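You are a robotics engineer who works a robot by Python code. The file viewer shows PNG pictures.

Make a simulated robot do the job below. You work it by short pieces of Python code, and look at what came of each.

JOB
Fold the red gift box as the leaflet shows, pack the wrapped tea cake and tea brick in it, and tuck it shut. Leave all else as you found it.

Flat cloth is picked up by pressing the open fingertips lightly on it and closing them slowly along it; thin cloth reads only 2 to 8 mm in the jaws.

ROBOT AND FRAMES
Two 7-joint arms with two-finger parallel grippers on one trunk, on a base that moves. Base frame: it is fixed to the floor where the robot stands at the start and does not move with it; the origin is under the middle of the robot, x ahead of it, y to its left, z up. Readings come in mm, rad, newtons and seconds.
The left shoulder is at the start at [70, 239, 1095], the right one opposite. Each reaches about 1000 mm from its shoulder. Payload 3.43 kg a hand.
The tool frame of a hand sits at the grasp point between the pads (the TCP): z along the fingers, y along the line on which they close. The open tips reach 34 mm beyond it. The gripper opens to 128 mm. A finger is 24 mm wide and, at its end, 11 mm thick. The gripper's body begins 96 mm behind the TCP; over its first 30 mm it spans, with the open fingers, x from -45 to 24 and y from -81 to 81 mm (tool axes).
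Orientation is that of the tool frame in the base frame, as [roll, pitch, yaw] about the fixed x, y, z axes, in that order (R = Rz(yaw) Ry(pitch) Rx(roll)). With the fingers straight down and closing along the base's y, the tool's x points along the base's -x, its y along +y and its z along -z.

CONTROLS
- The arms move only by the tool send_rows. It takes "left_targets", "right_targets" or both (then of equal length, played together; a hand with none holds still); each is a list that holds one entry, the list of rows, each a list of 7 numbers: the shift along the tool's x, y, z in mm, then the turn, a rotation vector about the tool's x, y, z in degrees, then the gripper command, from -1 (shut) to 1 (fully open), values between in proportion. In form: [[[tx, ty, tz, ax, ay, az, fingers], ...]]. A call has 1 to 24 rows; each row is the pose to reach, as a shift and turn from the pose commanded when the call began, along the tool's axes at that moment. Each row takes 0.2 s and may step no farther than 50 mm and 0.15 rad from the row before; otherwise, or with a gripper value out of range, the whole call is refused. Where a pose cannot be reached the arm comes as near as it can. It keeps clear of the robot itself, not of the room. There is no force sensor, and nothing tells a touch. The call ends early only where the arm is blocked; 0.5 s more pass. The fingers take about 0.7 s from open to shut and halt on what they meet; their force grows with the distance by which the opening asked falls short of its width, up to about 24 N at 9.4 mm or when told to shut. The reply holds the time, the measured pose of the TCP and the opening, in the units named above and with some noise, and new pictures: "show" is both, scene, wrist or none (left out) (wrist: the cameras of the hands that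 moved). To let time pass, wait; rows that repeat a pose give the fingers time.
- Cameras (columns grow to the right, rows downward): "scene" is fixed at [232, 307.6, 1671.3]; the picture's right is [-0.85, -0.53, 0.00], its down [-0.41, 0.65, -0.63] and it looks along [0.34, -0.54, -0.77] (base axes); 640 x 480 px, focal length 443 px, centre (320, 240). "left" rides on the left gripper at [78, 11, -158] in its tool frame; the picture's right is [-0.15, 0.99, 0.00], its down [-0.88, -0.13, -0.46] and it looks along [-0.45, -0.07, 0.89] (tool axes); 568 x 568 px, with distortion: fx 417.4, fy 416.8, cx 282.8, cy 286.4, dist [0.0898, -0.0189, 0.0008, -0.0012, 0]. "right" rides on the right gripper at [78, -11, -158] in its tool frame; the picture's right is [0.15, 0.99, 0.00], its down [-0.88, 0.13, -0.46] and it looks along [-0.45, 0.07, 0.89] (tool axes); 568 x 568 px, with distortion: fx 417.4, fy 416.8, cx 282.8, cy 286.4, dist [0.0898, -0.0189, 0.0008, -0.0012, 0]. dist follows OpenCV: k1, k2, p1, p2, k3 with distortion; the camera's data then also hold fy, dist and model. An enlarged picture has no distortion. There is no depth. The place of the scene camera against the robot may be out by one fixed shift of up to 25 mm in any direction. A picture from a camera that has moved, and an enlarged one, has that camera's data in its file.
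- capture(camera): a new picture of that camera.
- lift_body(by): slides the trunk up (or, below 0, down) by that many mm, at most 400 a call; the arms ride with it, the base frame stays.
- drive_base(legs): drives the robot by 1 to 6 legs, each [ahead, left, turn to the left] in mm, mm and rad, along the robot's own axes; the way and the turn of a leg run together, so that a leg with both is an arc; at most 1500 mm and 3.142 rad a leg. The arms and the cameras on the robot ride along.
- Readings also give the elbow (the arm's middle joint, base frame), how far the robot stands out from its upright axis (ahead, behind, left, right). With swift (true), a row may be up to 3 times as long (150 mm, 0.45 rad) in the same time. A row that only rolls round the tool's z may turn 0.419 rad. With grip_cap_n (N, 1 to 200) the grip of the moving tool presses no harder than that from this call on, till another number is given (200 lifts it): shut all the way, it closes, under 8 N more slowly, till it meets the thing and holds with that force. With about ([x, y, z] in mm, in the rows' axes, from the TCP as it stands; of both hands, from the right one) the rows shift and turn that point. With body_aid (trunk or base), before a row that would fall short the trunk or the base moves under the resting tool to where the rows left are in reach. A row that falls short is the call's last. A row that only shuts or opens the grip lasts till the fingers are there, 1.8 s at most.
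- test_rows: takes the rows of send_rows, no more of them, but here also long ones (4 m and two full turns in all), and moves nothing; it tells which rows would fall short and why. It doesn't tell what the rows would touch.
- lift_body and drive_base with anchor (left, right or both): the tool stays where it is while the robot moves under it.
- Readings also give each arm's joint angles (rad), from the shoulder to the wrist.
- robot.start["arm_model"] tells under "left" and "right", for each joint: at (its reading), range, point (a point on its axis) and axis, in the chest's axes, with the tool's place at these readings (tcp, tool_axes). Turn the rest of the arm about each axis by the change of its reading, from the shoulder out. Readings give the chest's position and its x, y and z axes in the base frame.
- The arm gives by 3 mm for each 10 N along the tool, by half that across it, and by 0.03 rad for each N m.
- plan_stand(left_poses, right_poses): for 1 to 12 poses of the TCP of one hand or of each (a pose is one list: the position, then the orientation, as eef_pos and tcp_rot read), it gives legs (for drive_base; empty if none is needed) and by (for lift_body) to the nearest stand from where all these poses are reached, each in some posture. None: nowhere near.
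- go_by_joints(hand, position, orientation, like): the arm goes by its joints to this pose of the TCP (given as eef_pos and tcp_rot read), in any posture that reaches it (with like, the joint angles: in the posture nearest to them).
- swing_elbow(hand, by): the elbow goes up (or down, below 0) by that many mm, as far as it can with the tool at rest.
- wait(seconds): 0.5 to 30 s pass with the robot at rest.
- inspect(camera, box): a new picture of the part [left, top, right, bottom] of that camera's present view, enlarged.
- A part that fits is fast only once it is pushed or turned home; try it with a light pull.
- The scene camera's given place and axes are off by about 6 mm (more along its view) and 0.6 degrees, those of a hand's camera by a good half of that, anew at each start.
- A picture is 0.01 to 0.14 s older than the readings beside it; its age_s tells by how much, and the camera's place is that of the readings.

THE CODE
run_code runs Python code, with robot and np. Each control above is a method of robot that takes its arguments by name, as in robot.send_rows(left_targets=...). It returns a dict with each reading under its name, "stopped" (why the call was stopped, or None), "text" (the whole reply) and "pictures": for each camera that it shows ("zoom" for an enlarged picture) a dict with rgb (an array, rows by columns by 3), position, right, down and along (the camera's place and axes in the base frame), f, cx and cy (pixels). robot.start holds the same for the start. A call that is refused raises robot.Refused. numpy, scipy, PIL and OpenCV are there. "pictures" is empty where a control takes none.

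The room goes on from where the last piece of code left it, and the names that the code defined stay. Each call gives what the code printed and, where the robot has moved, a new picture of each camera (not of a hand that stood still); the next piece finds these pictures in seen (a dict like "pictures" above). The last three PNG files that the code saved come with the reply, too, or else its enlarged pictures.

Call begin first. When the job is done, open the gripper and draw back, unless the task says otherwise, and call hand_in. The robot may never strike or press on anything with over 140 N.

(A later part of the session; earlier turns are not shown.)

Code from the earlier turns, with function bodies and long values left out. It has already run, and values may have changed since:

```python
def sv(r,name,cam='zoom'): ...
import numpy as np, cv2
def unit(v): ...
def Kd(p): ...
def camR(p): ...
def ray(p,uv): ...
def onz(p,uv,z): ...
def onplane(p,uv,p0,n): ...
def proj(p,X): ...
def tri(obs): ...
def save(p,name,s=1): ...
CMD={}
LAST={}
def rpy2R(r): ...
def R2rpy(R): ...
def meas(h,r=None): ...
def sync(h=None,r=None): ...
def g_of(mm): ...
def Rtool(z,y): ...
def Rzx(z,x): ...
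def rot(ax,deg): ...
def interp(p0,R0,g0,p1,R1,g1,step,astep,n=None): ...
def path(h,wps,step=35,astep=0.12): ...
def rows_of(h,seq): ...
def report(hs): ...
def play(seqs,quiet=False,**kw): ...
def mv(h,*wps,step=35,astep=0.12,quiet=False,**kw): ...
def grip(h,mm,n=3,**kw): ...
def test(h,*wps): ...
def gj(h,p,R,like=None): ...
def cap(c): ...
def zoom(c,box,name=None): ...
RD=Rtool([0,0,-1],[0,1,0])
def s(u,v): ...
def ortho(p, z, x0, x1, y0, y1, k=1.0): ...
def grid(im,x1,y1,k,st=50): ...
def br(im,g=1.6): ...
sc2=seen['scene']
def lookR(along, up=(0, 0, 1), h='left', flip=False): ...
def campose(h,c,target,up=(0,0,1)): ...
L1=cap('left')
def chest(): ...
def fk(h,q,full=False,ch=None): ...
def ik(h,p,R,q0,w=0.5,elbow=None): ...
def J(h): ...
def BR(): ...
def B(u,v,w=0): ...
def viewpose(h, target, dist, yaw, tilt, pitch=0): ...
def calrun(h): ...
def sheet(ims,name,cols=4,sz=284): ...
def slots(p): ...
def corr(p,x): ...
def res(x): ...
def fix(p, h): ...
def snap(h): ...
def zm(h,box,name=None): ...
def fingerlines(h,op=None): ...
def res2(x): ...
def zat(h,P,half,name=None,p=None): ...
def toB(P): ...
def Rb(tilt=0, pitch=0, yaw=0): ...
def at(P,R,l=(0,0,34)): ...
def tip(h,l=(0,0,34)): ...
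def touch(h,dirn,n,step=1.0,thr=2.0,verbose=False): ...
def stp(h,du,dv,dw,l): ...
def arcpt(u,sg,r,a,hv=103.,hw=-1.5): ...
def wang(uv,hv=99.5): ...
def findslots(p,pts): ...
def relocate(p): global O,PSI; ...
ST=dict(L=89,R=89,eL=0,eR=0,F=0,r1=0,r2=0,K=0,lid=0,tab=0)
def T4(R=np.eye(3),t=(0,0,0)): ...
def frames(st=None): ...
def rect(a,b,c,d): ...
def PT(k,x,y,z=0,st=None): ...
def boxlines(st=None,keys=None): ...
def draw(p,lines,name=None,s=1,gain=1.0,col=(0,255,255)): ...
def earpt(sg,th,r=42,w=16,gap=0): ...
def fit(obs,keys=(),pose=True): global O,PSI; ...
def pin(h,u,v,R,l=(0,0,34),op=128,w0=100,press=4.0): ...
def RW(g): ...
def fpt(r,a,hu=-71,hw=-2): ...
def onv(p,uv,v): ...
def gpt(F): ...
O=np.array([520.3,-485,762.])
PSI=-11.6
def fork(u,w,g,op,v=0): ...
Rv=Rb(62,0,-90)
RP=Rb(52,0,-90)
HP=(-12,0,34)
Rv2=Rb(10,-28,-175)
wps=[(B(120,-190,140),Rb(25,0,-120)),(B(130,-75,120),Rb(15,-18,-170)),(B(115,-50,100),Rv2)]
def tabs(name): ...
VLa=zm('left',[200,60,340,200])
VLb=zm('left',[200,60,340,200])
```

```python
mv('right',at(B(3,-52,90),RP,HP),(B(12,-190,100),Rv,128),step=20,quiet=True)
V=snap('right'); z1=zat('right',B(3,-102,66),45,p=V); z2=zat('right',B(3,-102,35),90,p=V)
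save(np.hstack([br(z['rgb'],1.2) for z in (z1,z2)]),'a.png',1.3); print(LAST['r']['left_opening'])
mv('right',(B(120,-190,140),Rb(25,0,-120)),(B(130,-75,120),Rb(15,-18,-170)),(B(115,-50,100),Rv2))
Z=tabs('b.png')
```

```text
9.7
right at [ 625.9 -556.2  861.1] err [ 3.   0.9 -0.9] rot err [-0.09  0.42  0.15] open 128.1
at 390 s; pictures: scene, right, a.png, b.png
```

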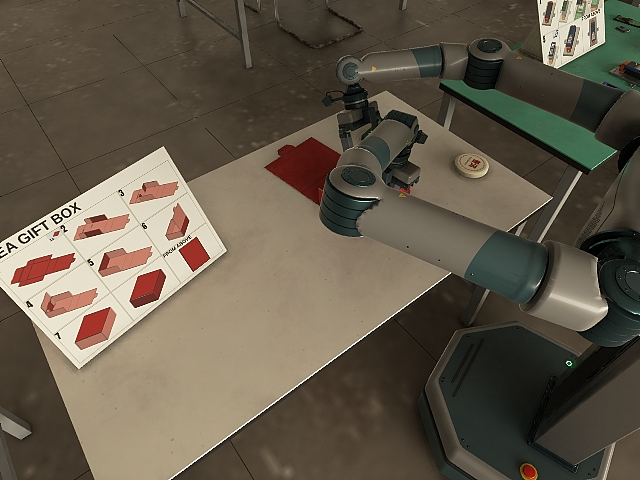

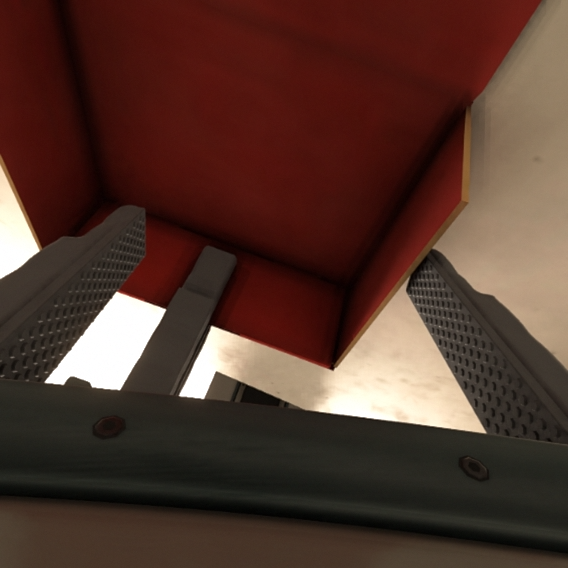

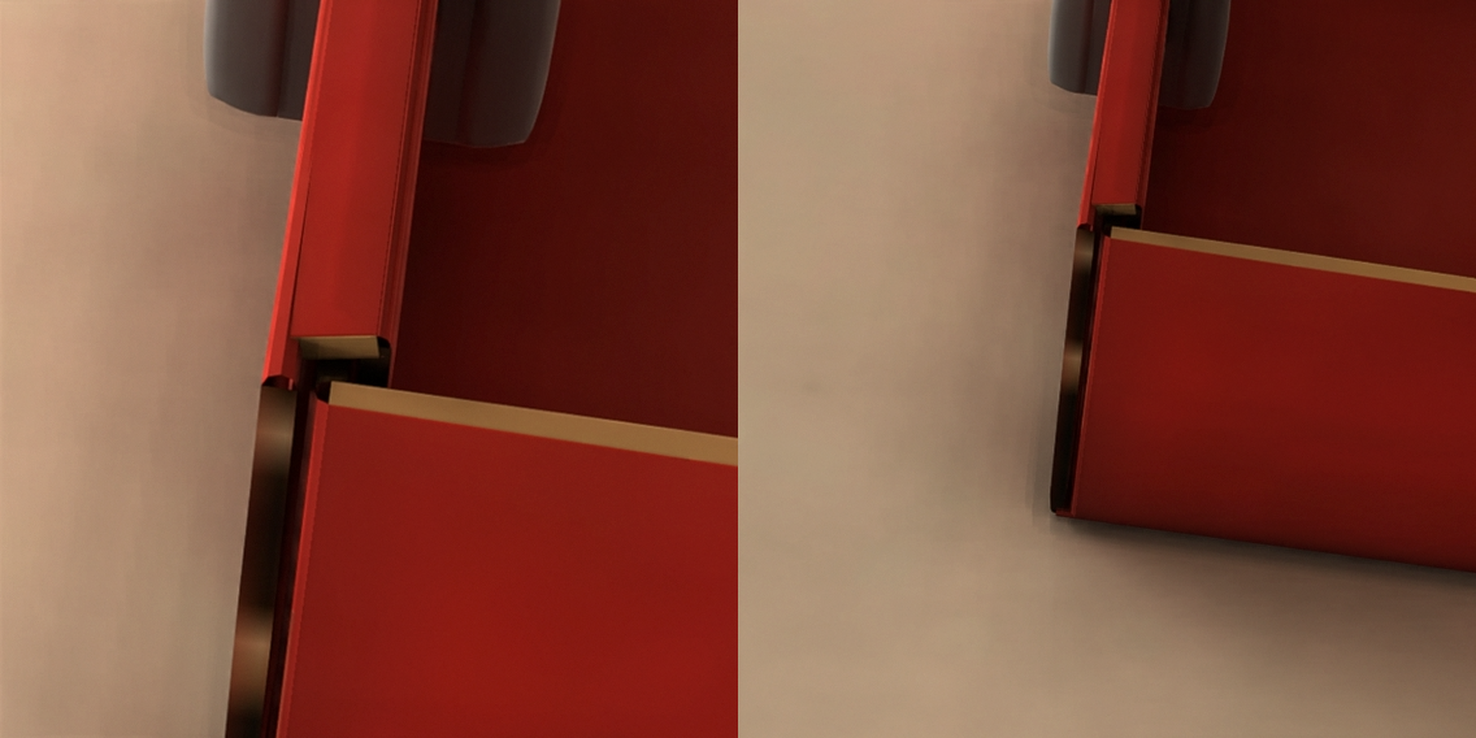

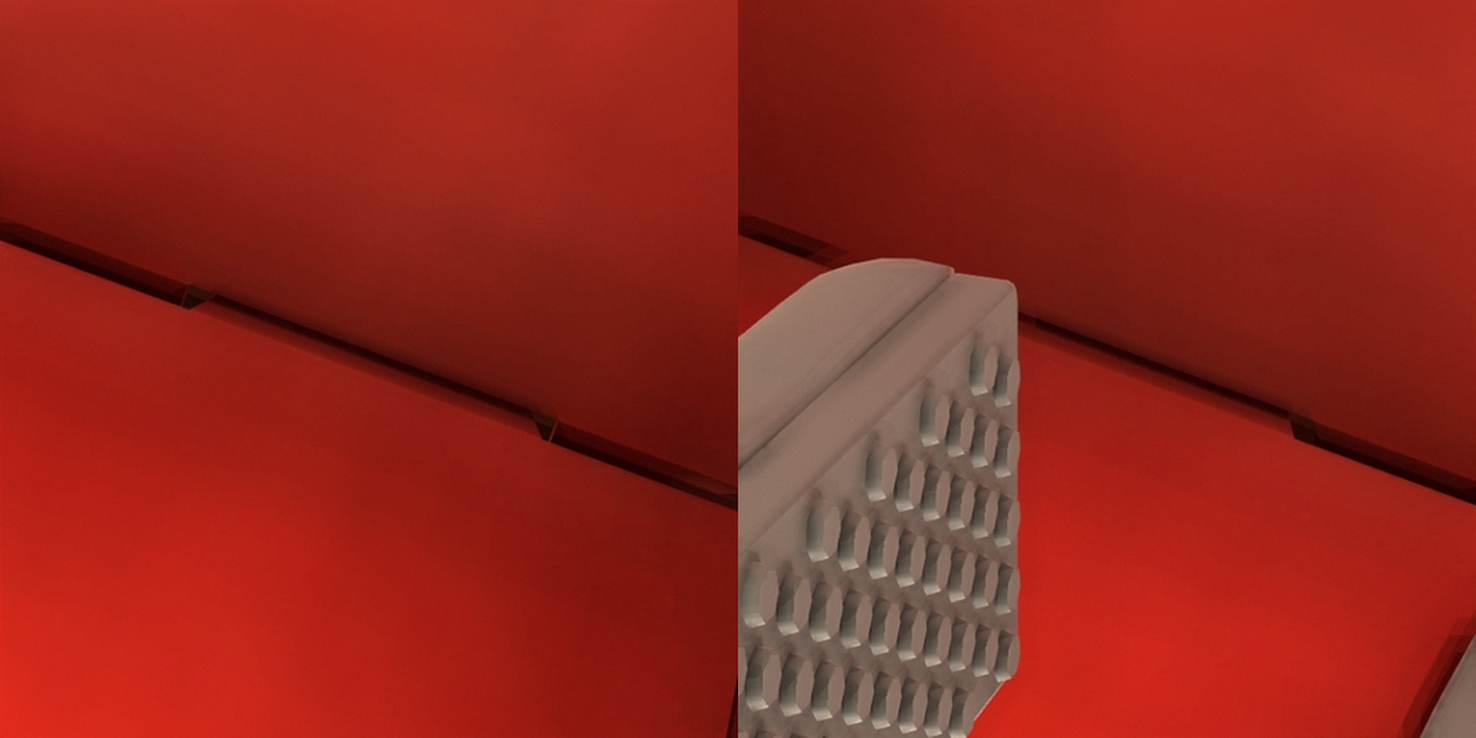

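```python
grip('left',13,n=2); grip('left',20,n=2); Z1=tabs('a.png')
grip('left',36,n=2); robot.wait(seconds=3); Z2=tabs('b.png')
```

```text
left at [ 521.6 -485.2  813.2] err [-1.15  0.3  -0.3 ] rot err [-0.24 -0.04 -0.04] open 13.0
left at [ 521.2 -485.7  813.3] err [-1.55 -0.2  -0.2 ] rot err [-0.23  0.01 -0.04] open 19.5
left at [ 521.7 -485.7  813.5] err [-1.05 -0.2   0.  ] rot err [-0.21  0.14 -0.04] open 35.4
at 396 s; pictures: scene, left, a.png, b.png
```

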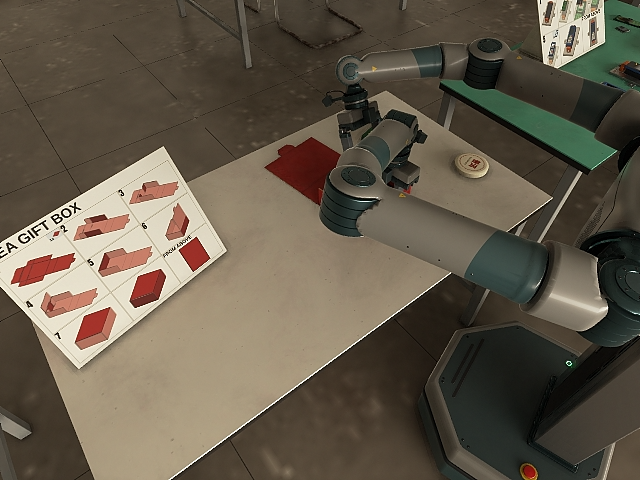

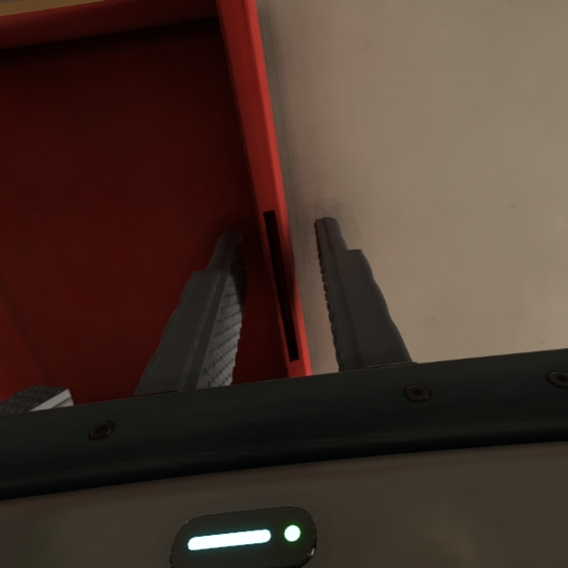

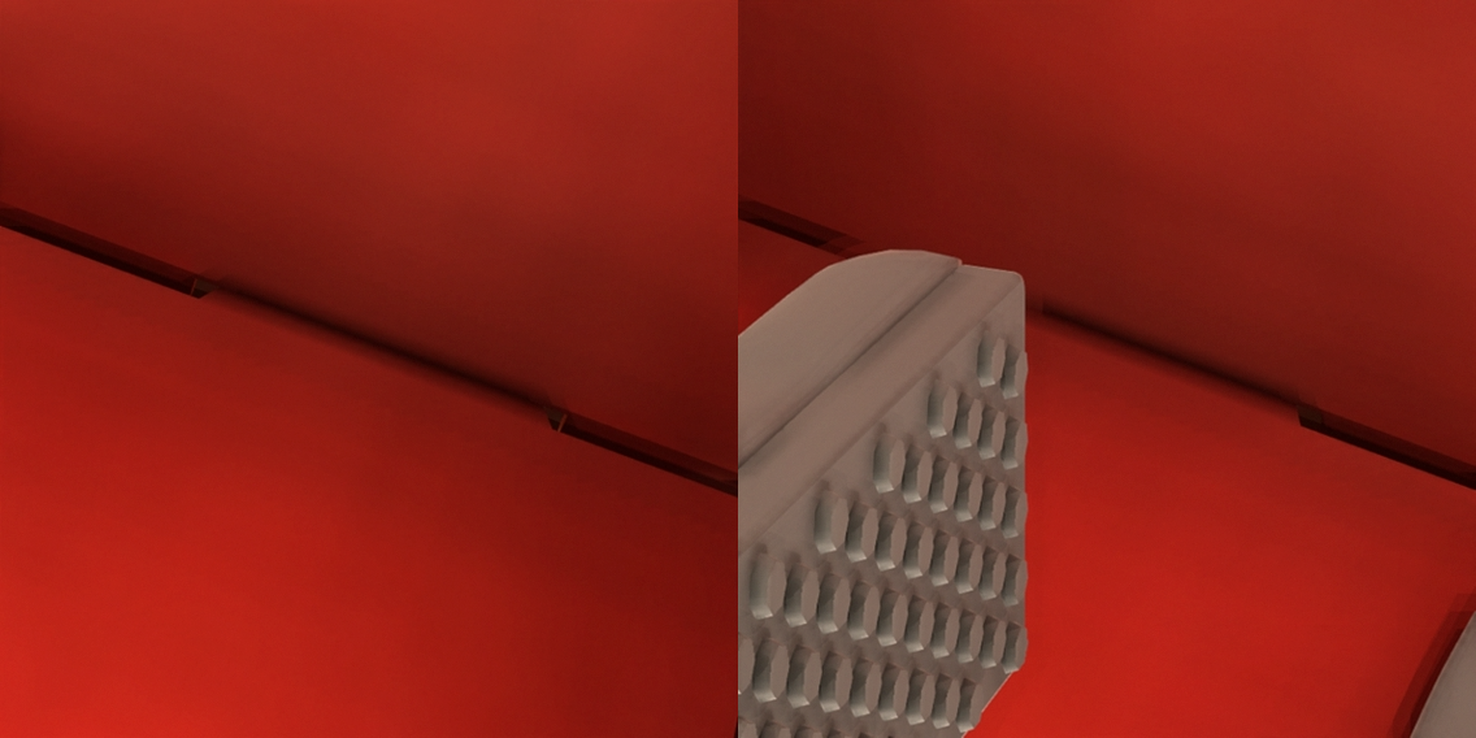

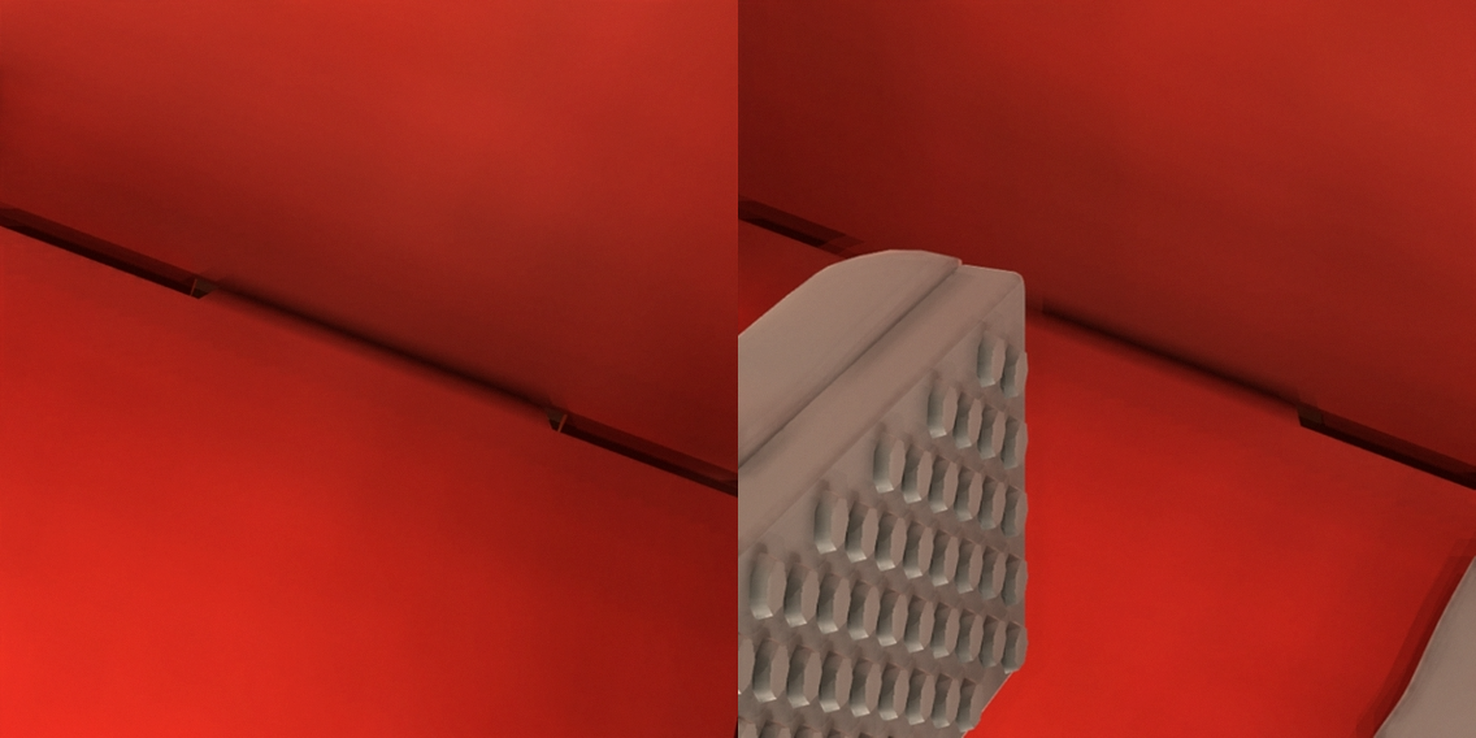

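```python
mv('right',(B(130,-75,120),Rb(15,-18,-170)),(B(120,-190,140),Rb(25,0,-120)),(B(12,-190,100),Rv),quiet=True)
mv('left',at(B(2.5,0,100),RW(0)),at(B(4,0,100),Rb(0))+(100,),at(B(4,0,75),Rb(0)),astep=0.14)
def rimview():
    V=snap('right'); return br(zat('right',B(3,-102,66),45,p=V)['rgb'],1.2)
ims=[rimview()]
for i in range(10):
    stp('left',0,0,-2.5,(0,0,34))
    if meas('left')[0][2]-CMD['left'][0][2]>12: break
LAST['r']=robot.wait(seconds=4); print(tip('left')); ims.append(rimview())
mv('left',at(B(4,0,75),Rb(0)),at(B(4,0,100),Rb(0)),step=6); ims.append(rimview())
save(np.hstack(ims),'a.png')
```

```text
left at [ 523.7 -486.4  870.5] err [-0.52 -0.6  -0.5 ] rot err [0.08 0.22 0.05] open 100.6
cmd [ 4.  -0.  72.5] meas [ 4.16  1.3  70.7 ] 100.6
cmd [ 4. -0. 70.] meas [ 2.91  0.43 69.5 ] 100.6
cmd [ 4.  -0.  67.5] meas [ 2.85  0.72 69.4 ] 100.4
cmd [ 4. -0. 65.] meas [ 3.33  0.66 69.  ] 100.4
cmd [ 4.  -0.  62.5] meas [ 3.64 -0.51 68.6 ] 100.4
cmd [ 4. -0. 60.] meas [ 3.64 -0.51 68.5 ] 100.4
cmd [ 4.  -0.  57.5] meas [ 3.84 -0.49 68.4 ] 100.4
cmd [ 4. -0. 55.] meas [ 3.91 -0.56 68.2 ] 100.4
[ 4.84  0.35 67.  ]
left at [ 522.5 -485.   895. ] err [-1.72  0.8  -1.  ] rot err [-0.01  0.12  0.05] open 100.5
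at 414 s; pictures: scene, right, left, a.png
```

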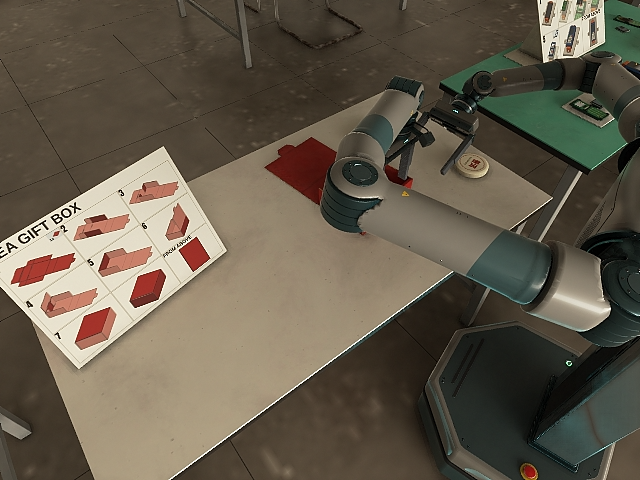

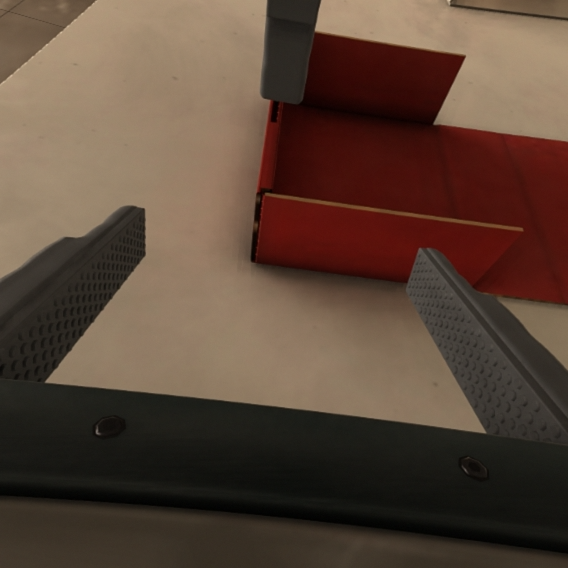

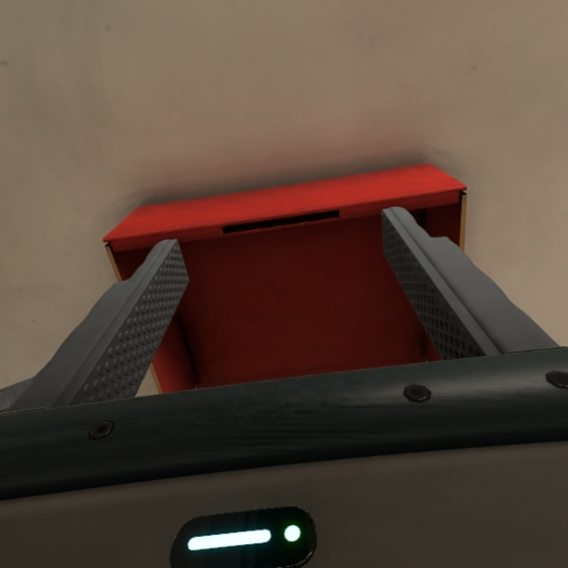

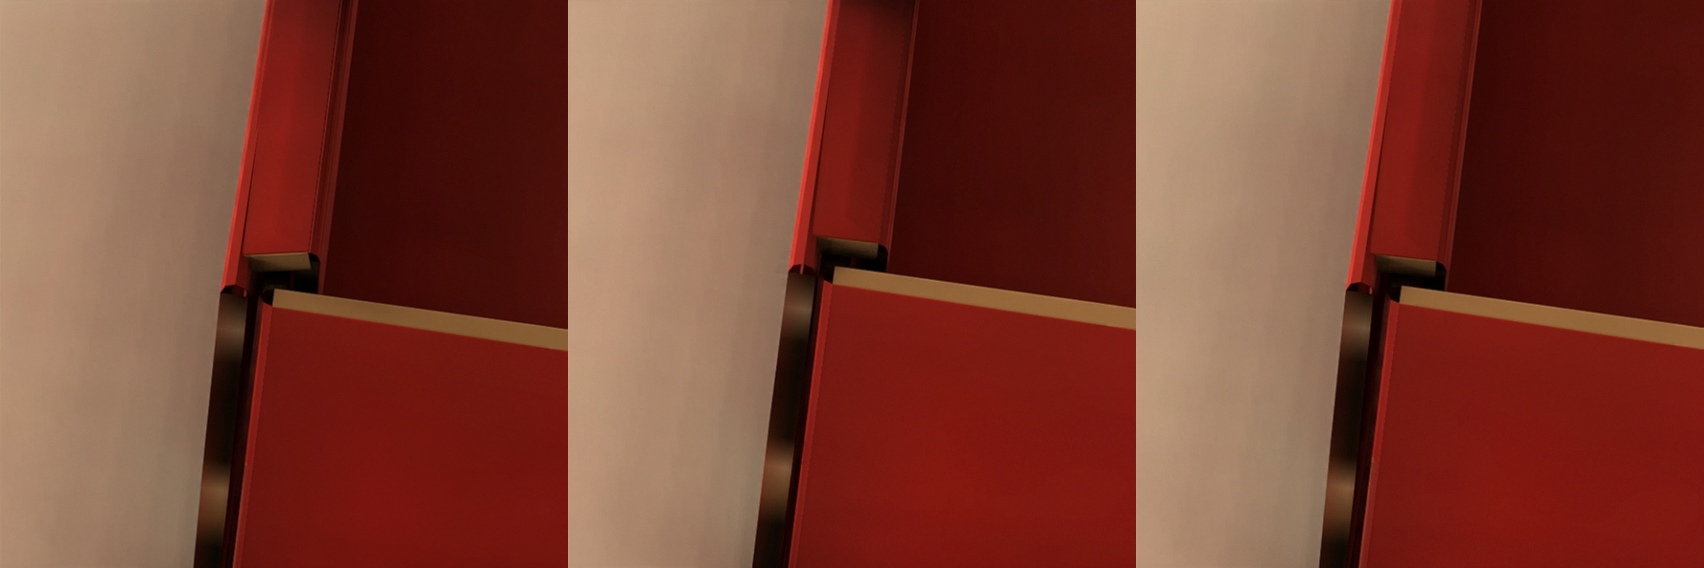

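```python
mv('left',(B(20,0,200),Rb(0),128),quiet=True)
VL=snap('left'); save(br(VL['rgb'],1.3),'a.png',1.5)
O_old,PSI_old=O.copy(),PSI
def lidR(lam):
    l=np.radians(lam); return BR()@Rzx([0,-1,0],[np.cos(l),0,np.sin(l)])
def lidpose(K,lam,r=145,v=108,hu=161.5,hw=-1.35,LK=69.5):
    k,l=np.radians(K),np.radians(lam)
    return B(hu+LK*np.cos(k)+r*np.cos(l),v,hw+LK*np.sin(k)+r*np.sin(l)),lidR(lam)
O=np.array([470,-520,762.]); PSI=25
for q0 in ([1.2,1.2,-1.6,1.7,-0.3,0.7,-1.0],):
  q=np.array(q0)
  for nm,(p,R) in [('grasp',(B(335,108,150),lidR(20))),('pre',(B(335,180,150),lidR(20)))]+[((K,l),lidpose(K,l)) for K,l in ((0,50),(45,70),(90,90),(20,145),(90,150),(88,170))]:
    q,e=ik('left',p,R,q); print(nm,q,round(e,1),fk('left',q,True)[2][[3,5]].round().tolist())
q=J('right')
for p,R in (at(B(3,0,20),Rb(0,0,-90)),at(B(-5,0,20),Rb(0,28,-90)),at(B(-3,0,25),Rb(0,35,0)),at(B(-3,0,25),Rb(0,35,-180))):
    q,e=ik('right',p,R,q); print(q,round(e,1),fk('right',q,True)[2][[3,5]].round().tolist())
O,PSI=O_old,PSI_old
```

```text
grasp [ 1.21  0.89 -1.44  1.39  0.08  0.6  -0.69] 0.0 [[332.0, 81.0, 982.0], [628.0, -67.0, 912.0]]
pre [ 1.18  1.02 -1.43  1.43  0.09  0.69 -0.7 ] 0.0 [[292.0, 119.0, 991.0], [598.0, -1.0, 912.0]]
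(0, 50) [ 1.05  0.86 -1.28  1.38 -0.05  0.61 -1.18] 0.0 [[321.0, 74.0, 940.0], [618.0, -71.0, 872.0]]
(45, 70) [ 1.08  0.98 -1.23  1.72 -0.18  0.38 -1.32] 0.0 [[294.0, 109.0, 968.0], [560.0, -98.0, 946.0]]
(90, 90) [ 1.08  1.06 -1.25  2.07 -0.35  0.11 -1.48] 0.0 [[270.0, 132.0, 980.0], [471.0, -140.0, 975.0]]
(20, 145) [ 0.6   0.96 -0.97  2.1  -0.86  0.12 -2.22] 0.0 [[223.0, 110.0, 873.0], [422.0, -163.0, 868.0]]
(90, 150) [ 0.87  1.04 -1.35  2.34 -0.7  -0.2  -2.43] 0.0 [[250.0, 126.0, 931.0], [357.0, -193.0, 903.0]]
(88, 170) [ 0.74  1.   -1.34  2.3  -0.99 -0.2  -2.61] 0.0 [[235.0, 118.0, 898.0], [344.0, -199.0, 855.0]]
[ 1.62  0.39 -1.72  1.94 -1.58  1.43 -0.52] 0.0 [[413.0, -848.0, 1098.0], [473.0, -519.0, 1052.0]]
[ 1.48  0.55 -1.68  2.35 -2.22  1.4  -0.2 ] 0.0 [[381.0, -912.0, 1045.0], [351.0, -576.0, 1020.0]]
[ 1.84  0.45 -2.16  2.42 -2.46  1.12 -1.36] 0.0 [[391.0, -876.0, 1171.0], [327.0, -587.0, 1008.0]]
[ 1.11  0.56 -1.32  2.42 -2.42  1.64  1.18] 0.0 [[345.0, -913.0, 923.0], [327.0, -587.0, 1008.0]]
at 415 s; pictures: scene, left, a.png
```

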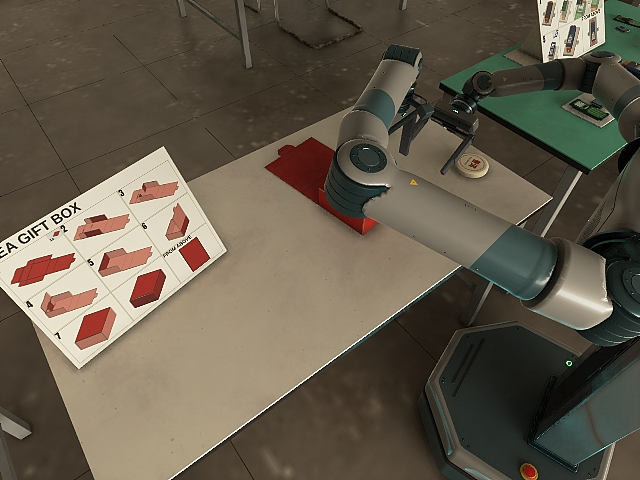

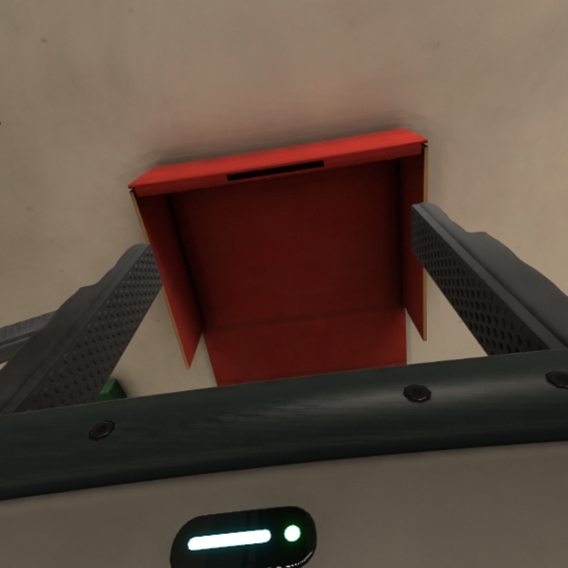

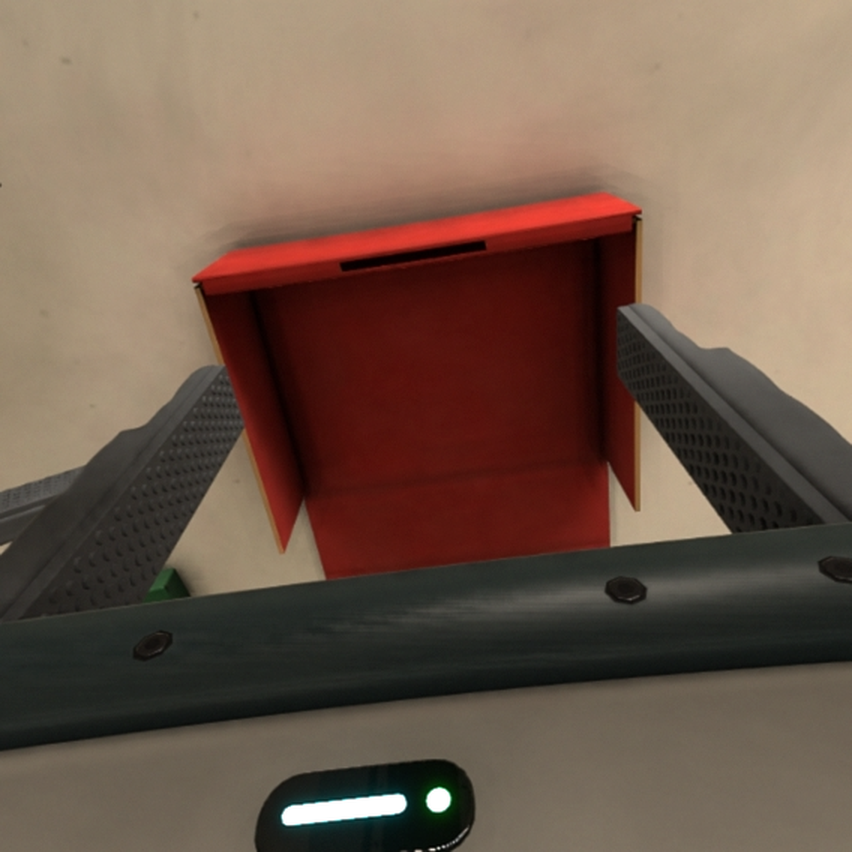

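```python
fit([(VL,s(305,498),('base',161.5,-101.5)),(VL,s(609,460),('base',161.5,101.5)),(VL,s(283,552),('R',160,-65.5)),(VL,s(637,510),('L',160,65.5)),(VL,s(199,285),('R',3,-65.5)),(VL,s(638,217),('L',3,65.5)),(VL,s(194,279),('F',-68,-102)),(VL,s(640,211),('F',-68,102))],keys=('L','R','F'))
O_old,PSI_old=O.copy(),PSI
O=np.array([480,-505,762.]); PSI=10
q=np.array([1.2,1.2,-1.6,1.7,-0.3,0.7,-1.0])
for nm,(p,R) in [('grasp',(B(335,108,150),lidR(20))),('pre',(B(335,180,150),lidR(20)))]+[((K,l),lidpose(K,l)) for K,l in ((0,50),(45,70),(90,90),(20,145),(90,150),(88,170))]:
    q,e=ik('left',p,R,q); print(nm,q,round(e,1),fk('left',q,True)[2][[3,5]].round().tolist())
q=J('right')
for p,R in (at(B(3,0,20),Rb(0,0,-90)),at(B(-5,0,20),Rb(0,28,-90)),at(B(-3,0,25),Rb(0,35,0)),at(B(-3,0,25),Rb(0,35,-180))):
    q,e=ik('right',p,R,q); print(q,round(e,1),fk('right',q,True)[2][[3,5]].round().tolist())
O,PSI=O_old,PSI_old
```

```text
O [ 516.07 -482.87  762.  ] psi -11.47 {'L': 90.5, 'R': 90.6, 'eL': 90, 'eR': 90, 'F': 89.5, 'r1': 66, 'r2': 114, 'K': 0, 'lid': 0, 'tab': 0} res [2.8 2.9 1.  1.  1.  1.2 1.7 1.9]
grasp [ 1.31  0.51 -1.48  0.71 -0.03  1.15 -0.57] 0.0 [[424.0, -55.0, 984.0], [750.0, -108.0, 912.0]]
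pre [ 1.3   0.6  -1.48  0.7  -0.02  1.25 -0.57] 0.0 [[408.0, -20.0, 986.0], [738.0, -37.0, 912.0]]
(0, 50) [ 1.22  0.5  -1.38  0.71 -0.11  1.15 -1.12] 0.0 [[416.0, -57.0, 954.0], [740.0, -110.0, 872.0]]
(45, 70) [ 1.22  0.73 -1.31  1.25 -0.2   0.84 -1.3 ] 0.0 [[374.0, 28.0, 974.0], [677.0, -121.0, 946.0]]
(90, 90) [ 1.14  0.89 -1.23  1.7  -0.32  0.59 -1.51] 0.0 [[325.0, 84.0, 972.0], [579.0, -138.0, 975.0]]
(20, 145) [ 0.73  0.84 -0.94  1.77 -0.59  0.6  -2.45] 0.0 [[271.0, 74.0, 868.0], [527.0, -147.0, 868.0]]
(90, 150) [ 0.72  0.95 -0.98  2.05 -0.66  0.41 -2.42] 0.0 [[248.0, 106.0, 891.0], [456.0, -160.0, 903.0]]
(88, 170) [ 0.54  0.89 -0.86  2.03 -0.76  0.46 -2.79] 0.0 [[220.0, 93.0, 847.0], [441.0, -163.0, 855.0]]
[ 1.63  0.35 -1.73  1.88 -1.56  1.42 -0.27] 0.0 [[418.0, -833.0, 1101.0], [483.0, -504.0, 1052.0]]
[ 1.54  0.41 -1.74  2.3  -2.2   1.51  0.14] 0.0 [[409.0, -858.0, 1065.0], [350.0, -528.0, 1020.0]]
[ 1.89  0.25 -2.18  2.37 -2.35  1.23 -1.02] 0.0 [[413.0, -797.0, 1199.0], [325.0, -532.0, 1008.0]]
[ 0.97  0.36 -1.19  2.37 -2.56  1.97  1.29] 0.0 [[352.0, -836.0, 862.0], [325.0, -532.0, 1008.0]]
at 415 s; pictures: none, as the robot has not moved
```

```python
print(onz(sc2,(227,249),760),onz(sc2,(79,369),760),onz(fix(L1,'left'),(117,210),760),onz(fix(L1,'left'),(435,186),760))
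a=onz(sc2,(227,249),760); b=onz(sc2,(79,369),760); d=unit(b-a)
print('top right corner',onplane(sc2,(164,147),a,d))
```

```text
[ 820.61 -169.68  760.  ] [877.65 253.96 760.  ] [ 813.07 -150.62  760.  ] [872.19 267.85 760.  ]
top right corner [ 971.6  -190.01 1016.61]
at 415 s; pictures: none, as the robot has not moved
```

```python
ST.update(r1=90,r2=90)
O_cur,PSI_cur=O.copy(),PSI
O_new,PSI_new=np.array([450,-530,762.]),15.
O,PSI=O_new.copy(),PSI_new
wl=[(B(150,280,260),BR()@rot([1,0,0],-45)@rot([0,0,1],90)@RD,60),(B(200,270,220),lidR(60),60)]
print(test('left',*wl))
mv('left',*wl,astep=0.14); print(J('left'),LAST['r']['left_elbow'])
O,PSI=O_cur.copy(),PSI_cur
RQ=Rb(0,0,-90)
mv('right',(B(5,-120,160),Rb(20,0,-90),40),at(B(3.5,0,100),RQ),quiet=True)
V=snap('right'); draw(V,boxlines(keys=('F','r1','L','R'))+fingerlines('right'),'a.png',1.5,1.3)
```

```text
every row is in reach
left at [ 573.3 -216.1  981.9] err [-0.    1.34 -0.1 ] rot err [-0.14  0.09 -0.18] open 59.9
[ 1.13  1.24 -1.28  1.78 -0.05  0.73 -1.2 ] [213.4, 170.1, 1025.8]
at 424 s; pictures: scene, right, left, a.png
```

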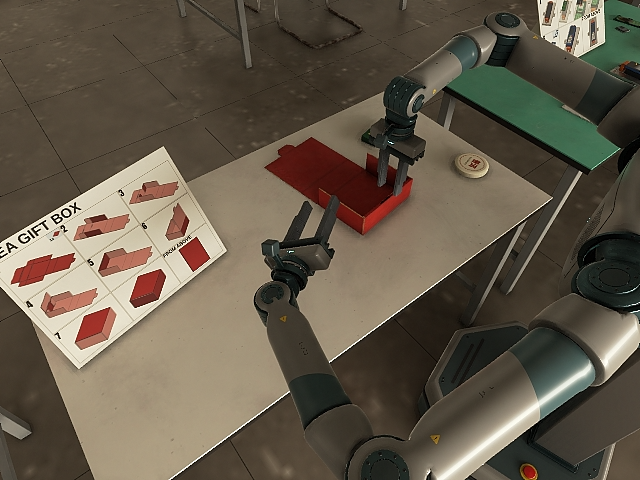

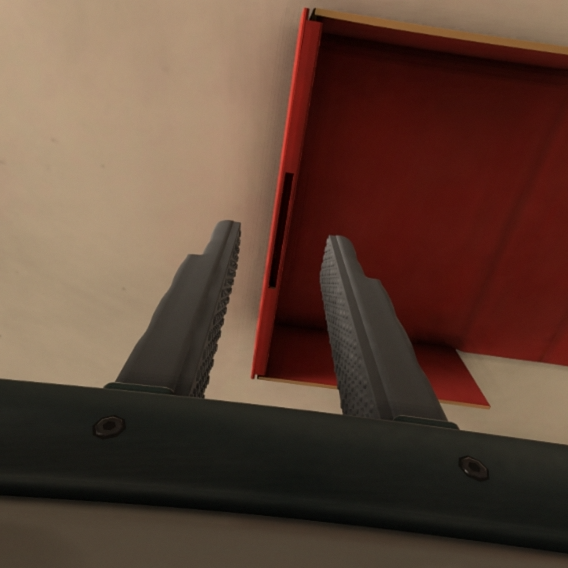

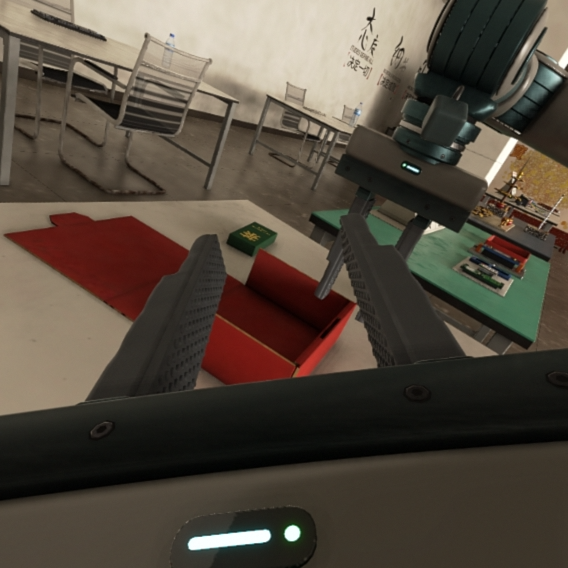

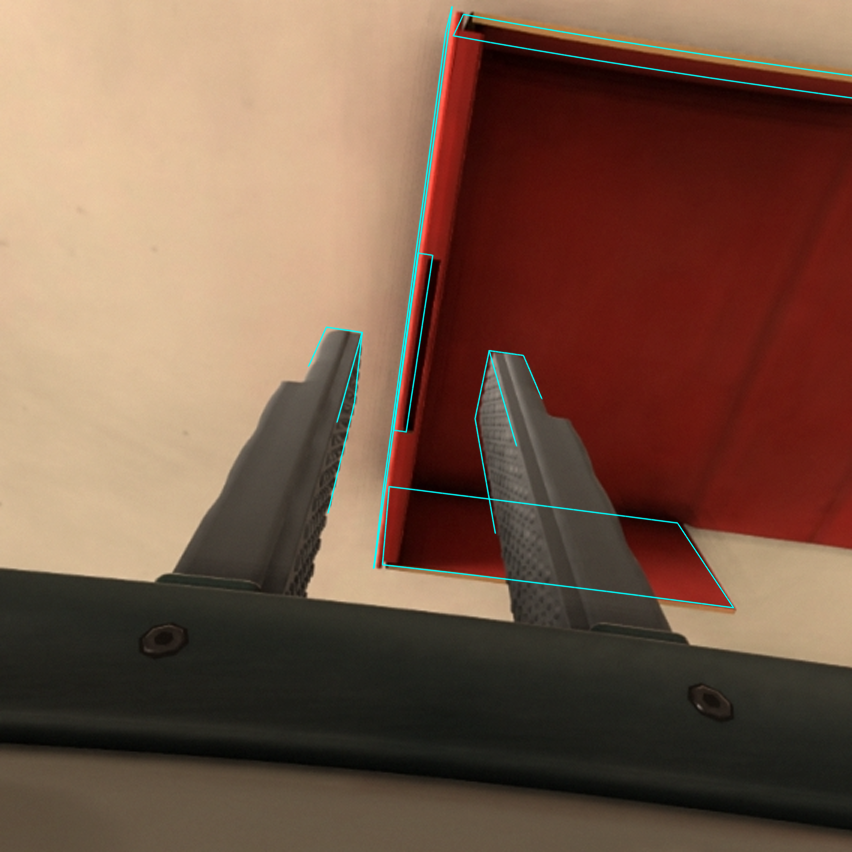

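```python
z=zat('right',B(5,30,68),45,p=V); save(br(z['rgb'],1.3),'a.png',1.5); Zs=z
mv('right',at(B(5,0,24),RQ),step=15)
grip('right',14,n=2); grip('right',0,n=3,grip_cap_n=18)
```

```text
right at [ 521.2 -483.7  818.3] err [ 0.23  0.17 -1.7 ] rot err [-0.25 -0.1  -0.09] open 40.1
right at [ 520.3 -485.4  817.6] err [-0.67 -1.53 -2.4 ] rot err [-0.23  0.01 -0.09] open 14.1
right at [ 520.  -485.3  817.8] err [-0.97 -1.43 -2.2 ] rot err [-0.23  0.01 -0.09] open 9.3
at 429 s; pictures: scene, right, a.png
```

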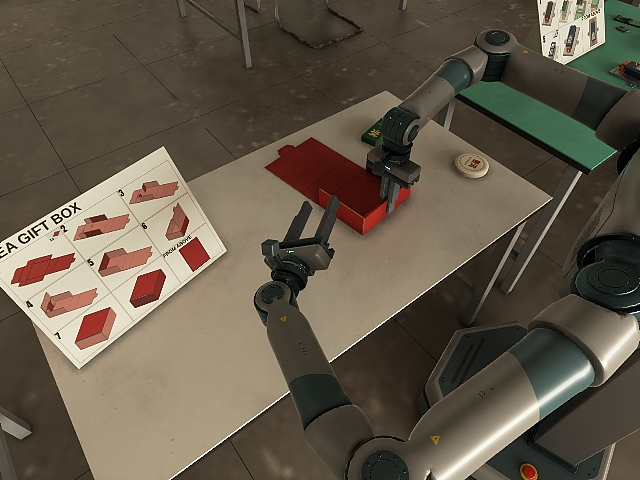

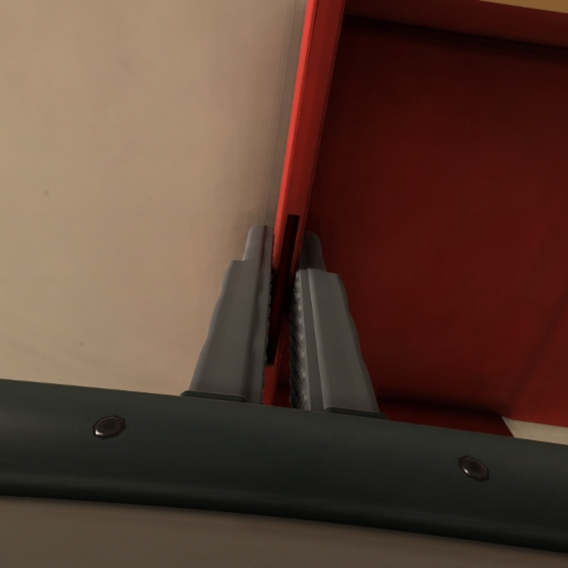

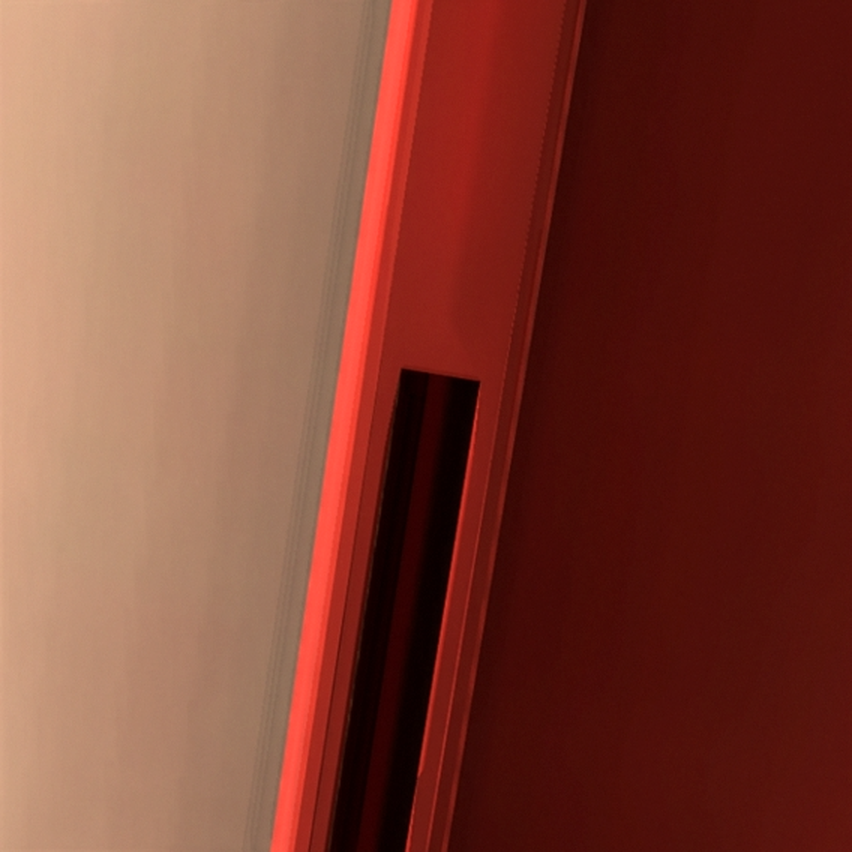

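```python
def tiltpose(t,lift):
    Rt=rot([0,1,0],-t); P=np.array([0.3,0,-2.7+lift])+Rt@np.array([4.7,0,26.7])
    return at(B(*P),Rb(0,t,-90))
mv('right',tiltpose(4,3),tiltpose(14,8),step=5,astep=0.05)
O,PSI=O_new.copy(),PSI_new
mv('right',tiltpose(28,8),step=12,astep=0.05)
mv('right',tiltpose(28,2),step=3)
```

```text
right at [ 507.7 -480.6  826.8] err [ 1.26  0.32 -0.53] rot err [-0.14  0.19 -0.21] open 9.3
right at [ 426.9 -536.   823. ] err [ 0.13  0.22 -0.1 ] rot err [-0.3   0.22 -0.38] open 9.3
right at [ 427.3 -538.   816.7] err [ 0.53 -1.78 -0.4 ] rot err [-0.25  0.06  0.19] open 9.3
at 434 s; pictures: scene, right
```

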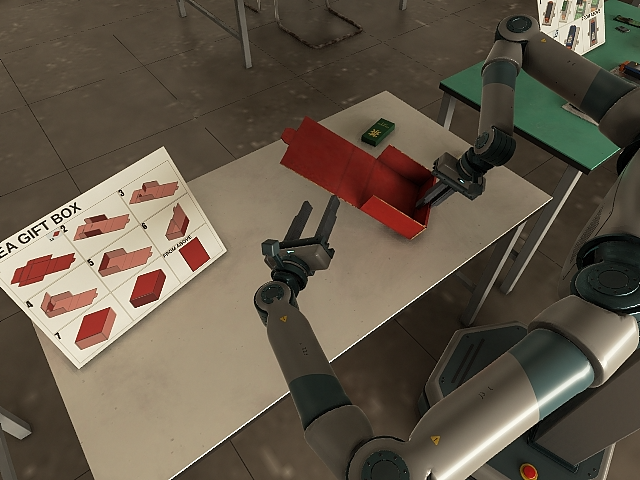

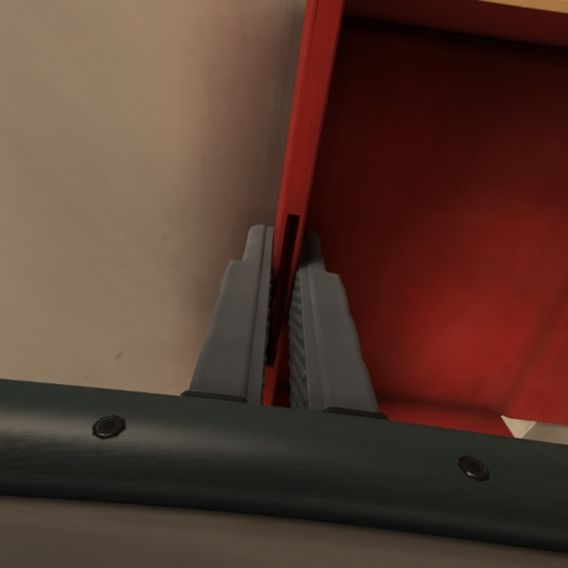

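```python
mv('left',(B(325,200,175),lidR(22),70),step=25)
print(J('left'),LAST['r']['left_elbow'])
VL=snap('left'); save(br(VL['rgb'],1.3),'a.png',1.5); SC=cap('scene'); Zc=zoom('scene',[260,90,460,240],'b.png')
```

```text
left at [ 711.4 -249.8  937.2] err [-0.76  2.9   0.2 ] rot err [-0.16  0.02 -0.11] open 69.9
[ 1.3   0.91 -1.49  1.28  0.03  0.9  -0.62] [333.3, 85.9, 1004.0]
at 436 s; pictures: scene, left, a.png, b.png
```

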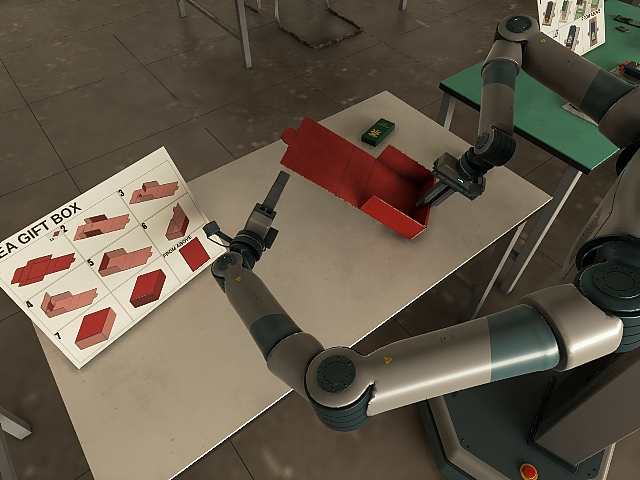

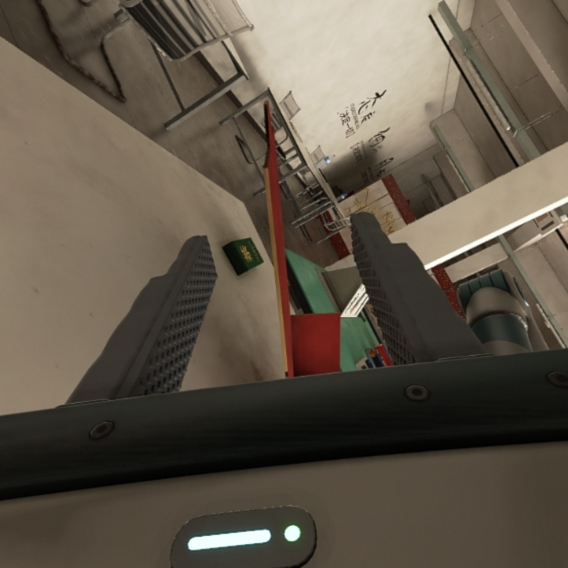

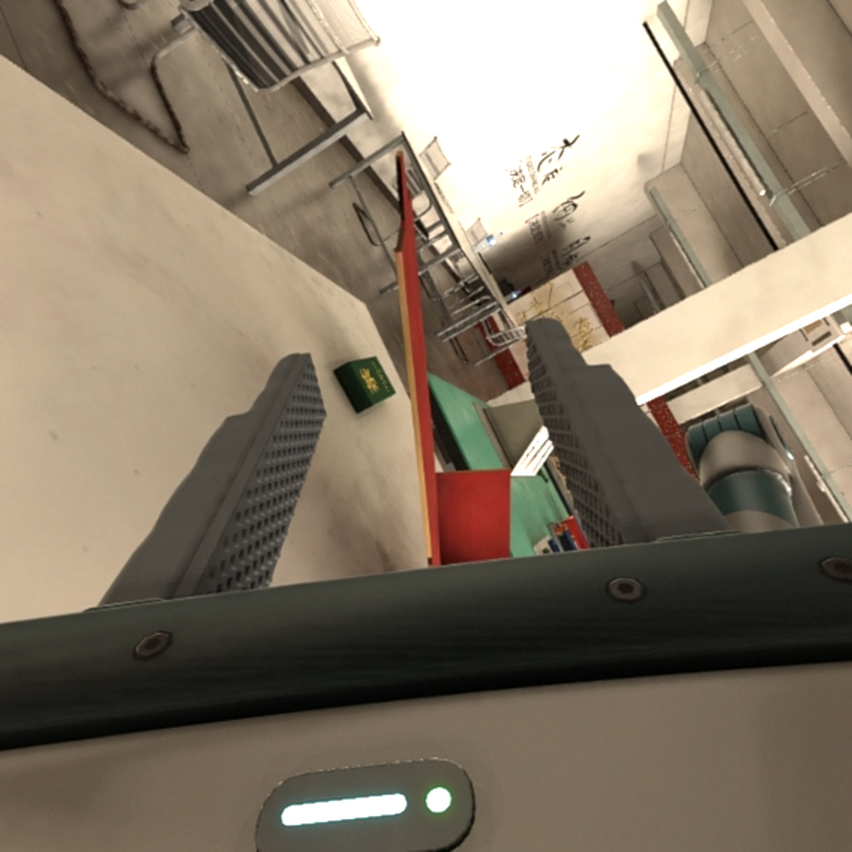

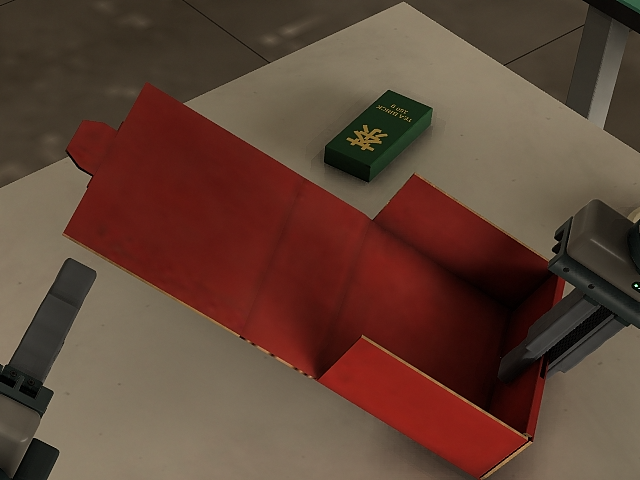

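```python
def onv(p,uv,v): return toB(onplane(p,uv,B(0,v),BR()[:,1]))
a=onv(VL,s(399.5,251),102); b=onv(VL,s(428,558),102); print(a,b,np.degrees(np.arctan2(a[2]-b[2],a[0]-b[0])))
print(onv(VL,s(413,215),-102), onv(VL,s(400,153),19))
print('tri corner',toB(tri([(VL,s(399.5,251)),(Zc,(64,234))])[0]))
print('pred',np.array([0.3,0,-0.7])+rot([0,1,0],-28)@[391,0,1.35])
```

```text
[351.05 102.   180.6 ] [209.28 102.   111.05] 26.132176395005178
[ 336.26 -102.    173.62] [378.49  19.   194.18]
tri corner [350.14  87.94 179.58]
pred [344.9    0.   184.06]
at 436 s; pictures: none, as the robot has not moved
```

```python
V1=VL
n=np.array([-np.sin(np.radians(26)),0,np.cos(np.radians(26))])
mv('left',(B(*(np.array([336.5,175,173.7])+n*40)),lidR(26),128),step=20)
V2=snap('left'); save(br(V2['rgb'],1.3),'a.png',1.5)
```

```text
left at [ 713.7 -275.7  971.8] err [0.9  2.71 0.15] rot err [-0.42  0.23 -0.22] open 128.0
at 437 s; pictures: scene, left, a.png
```

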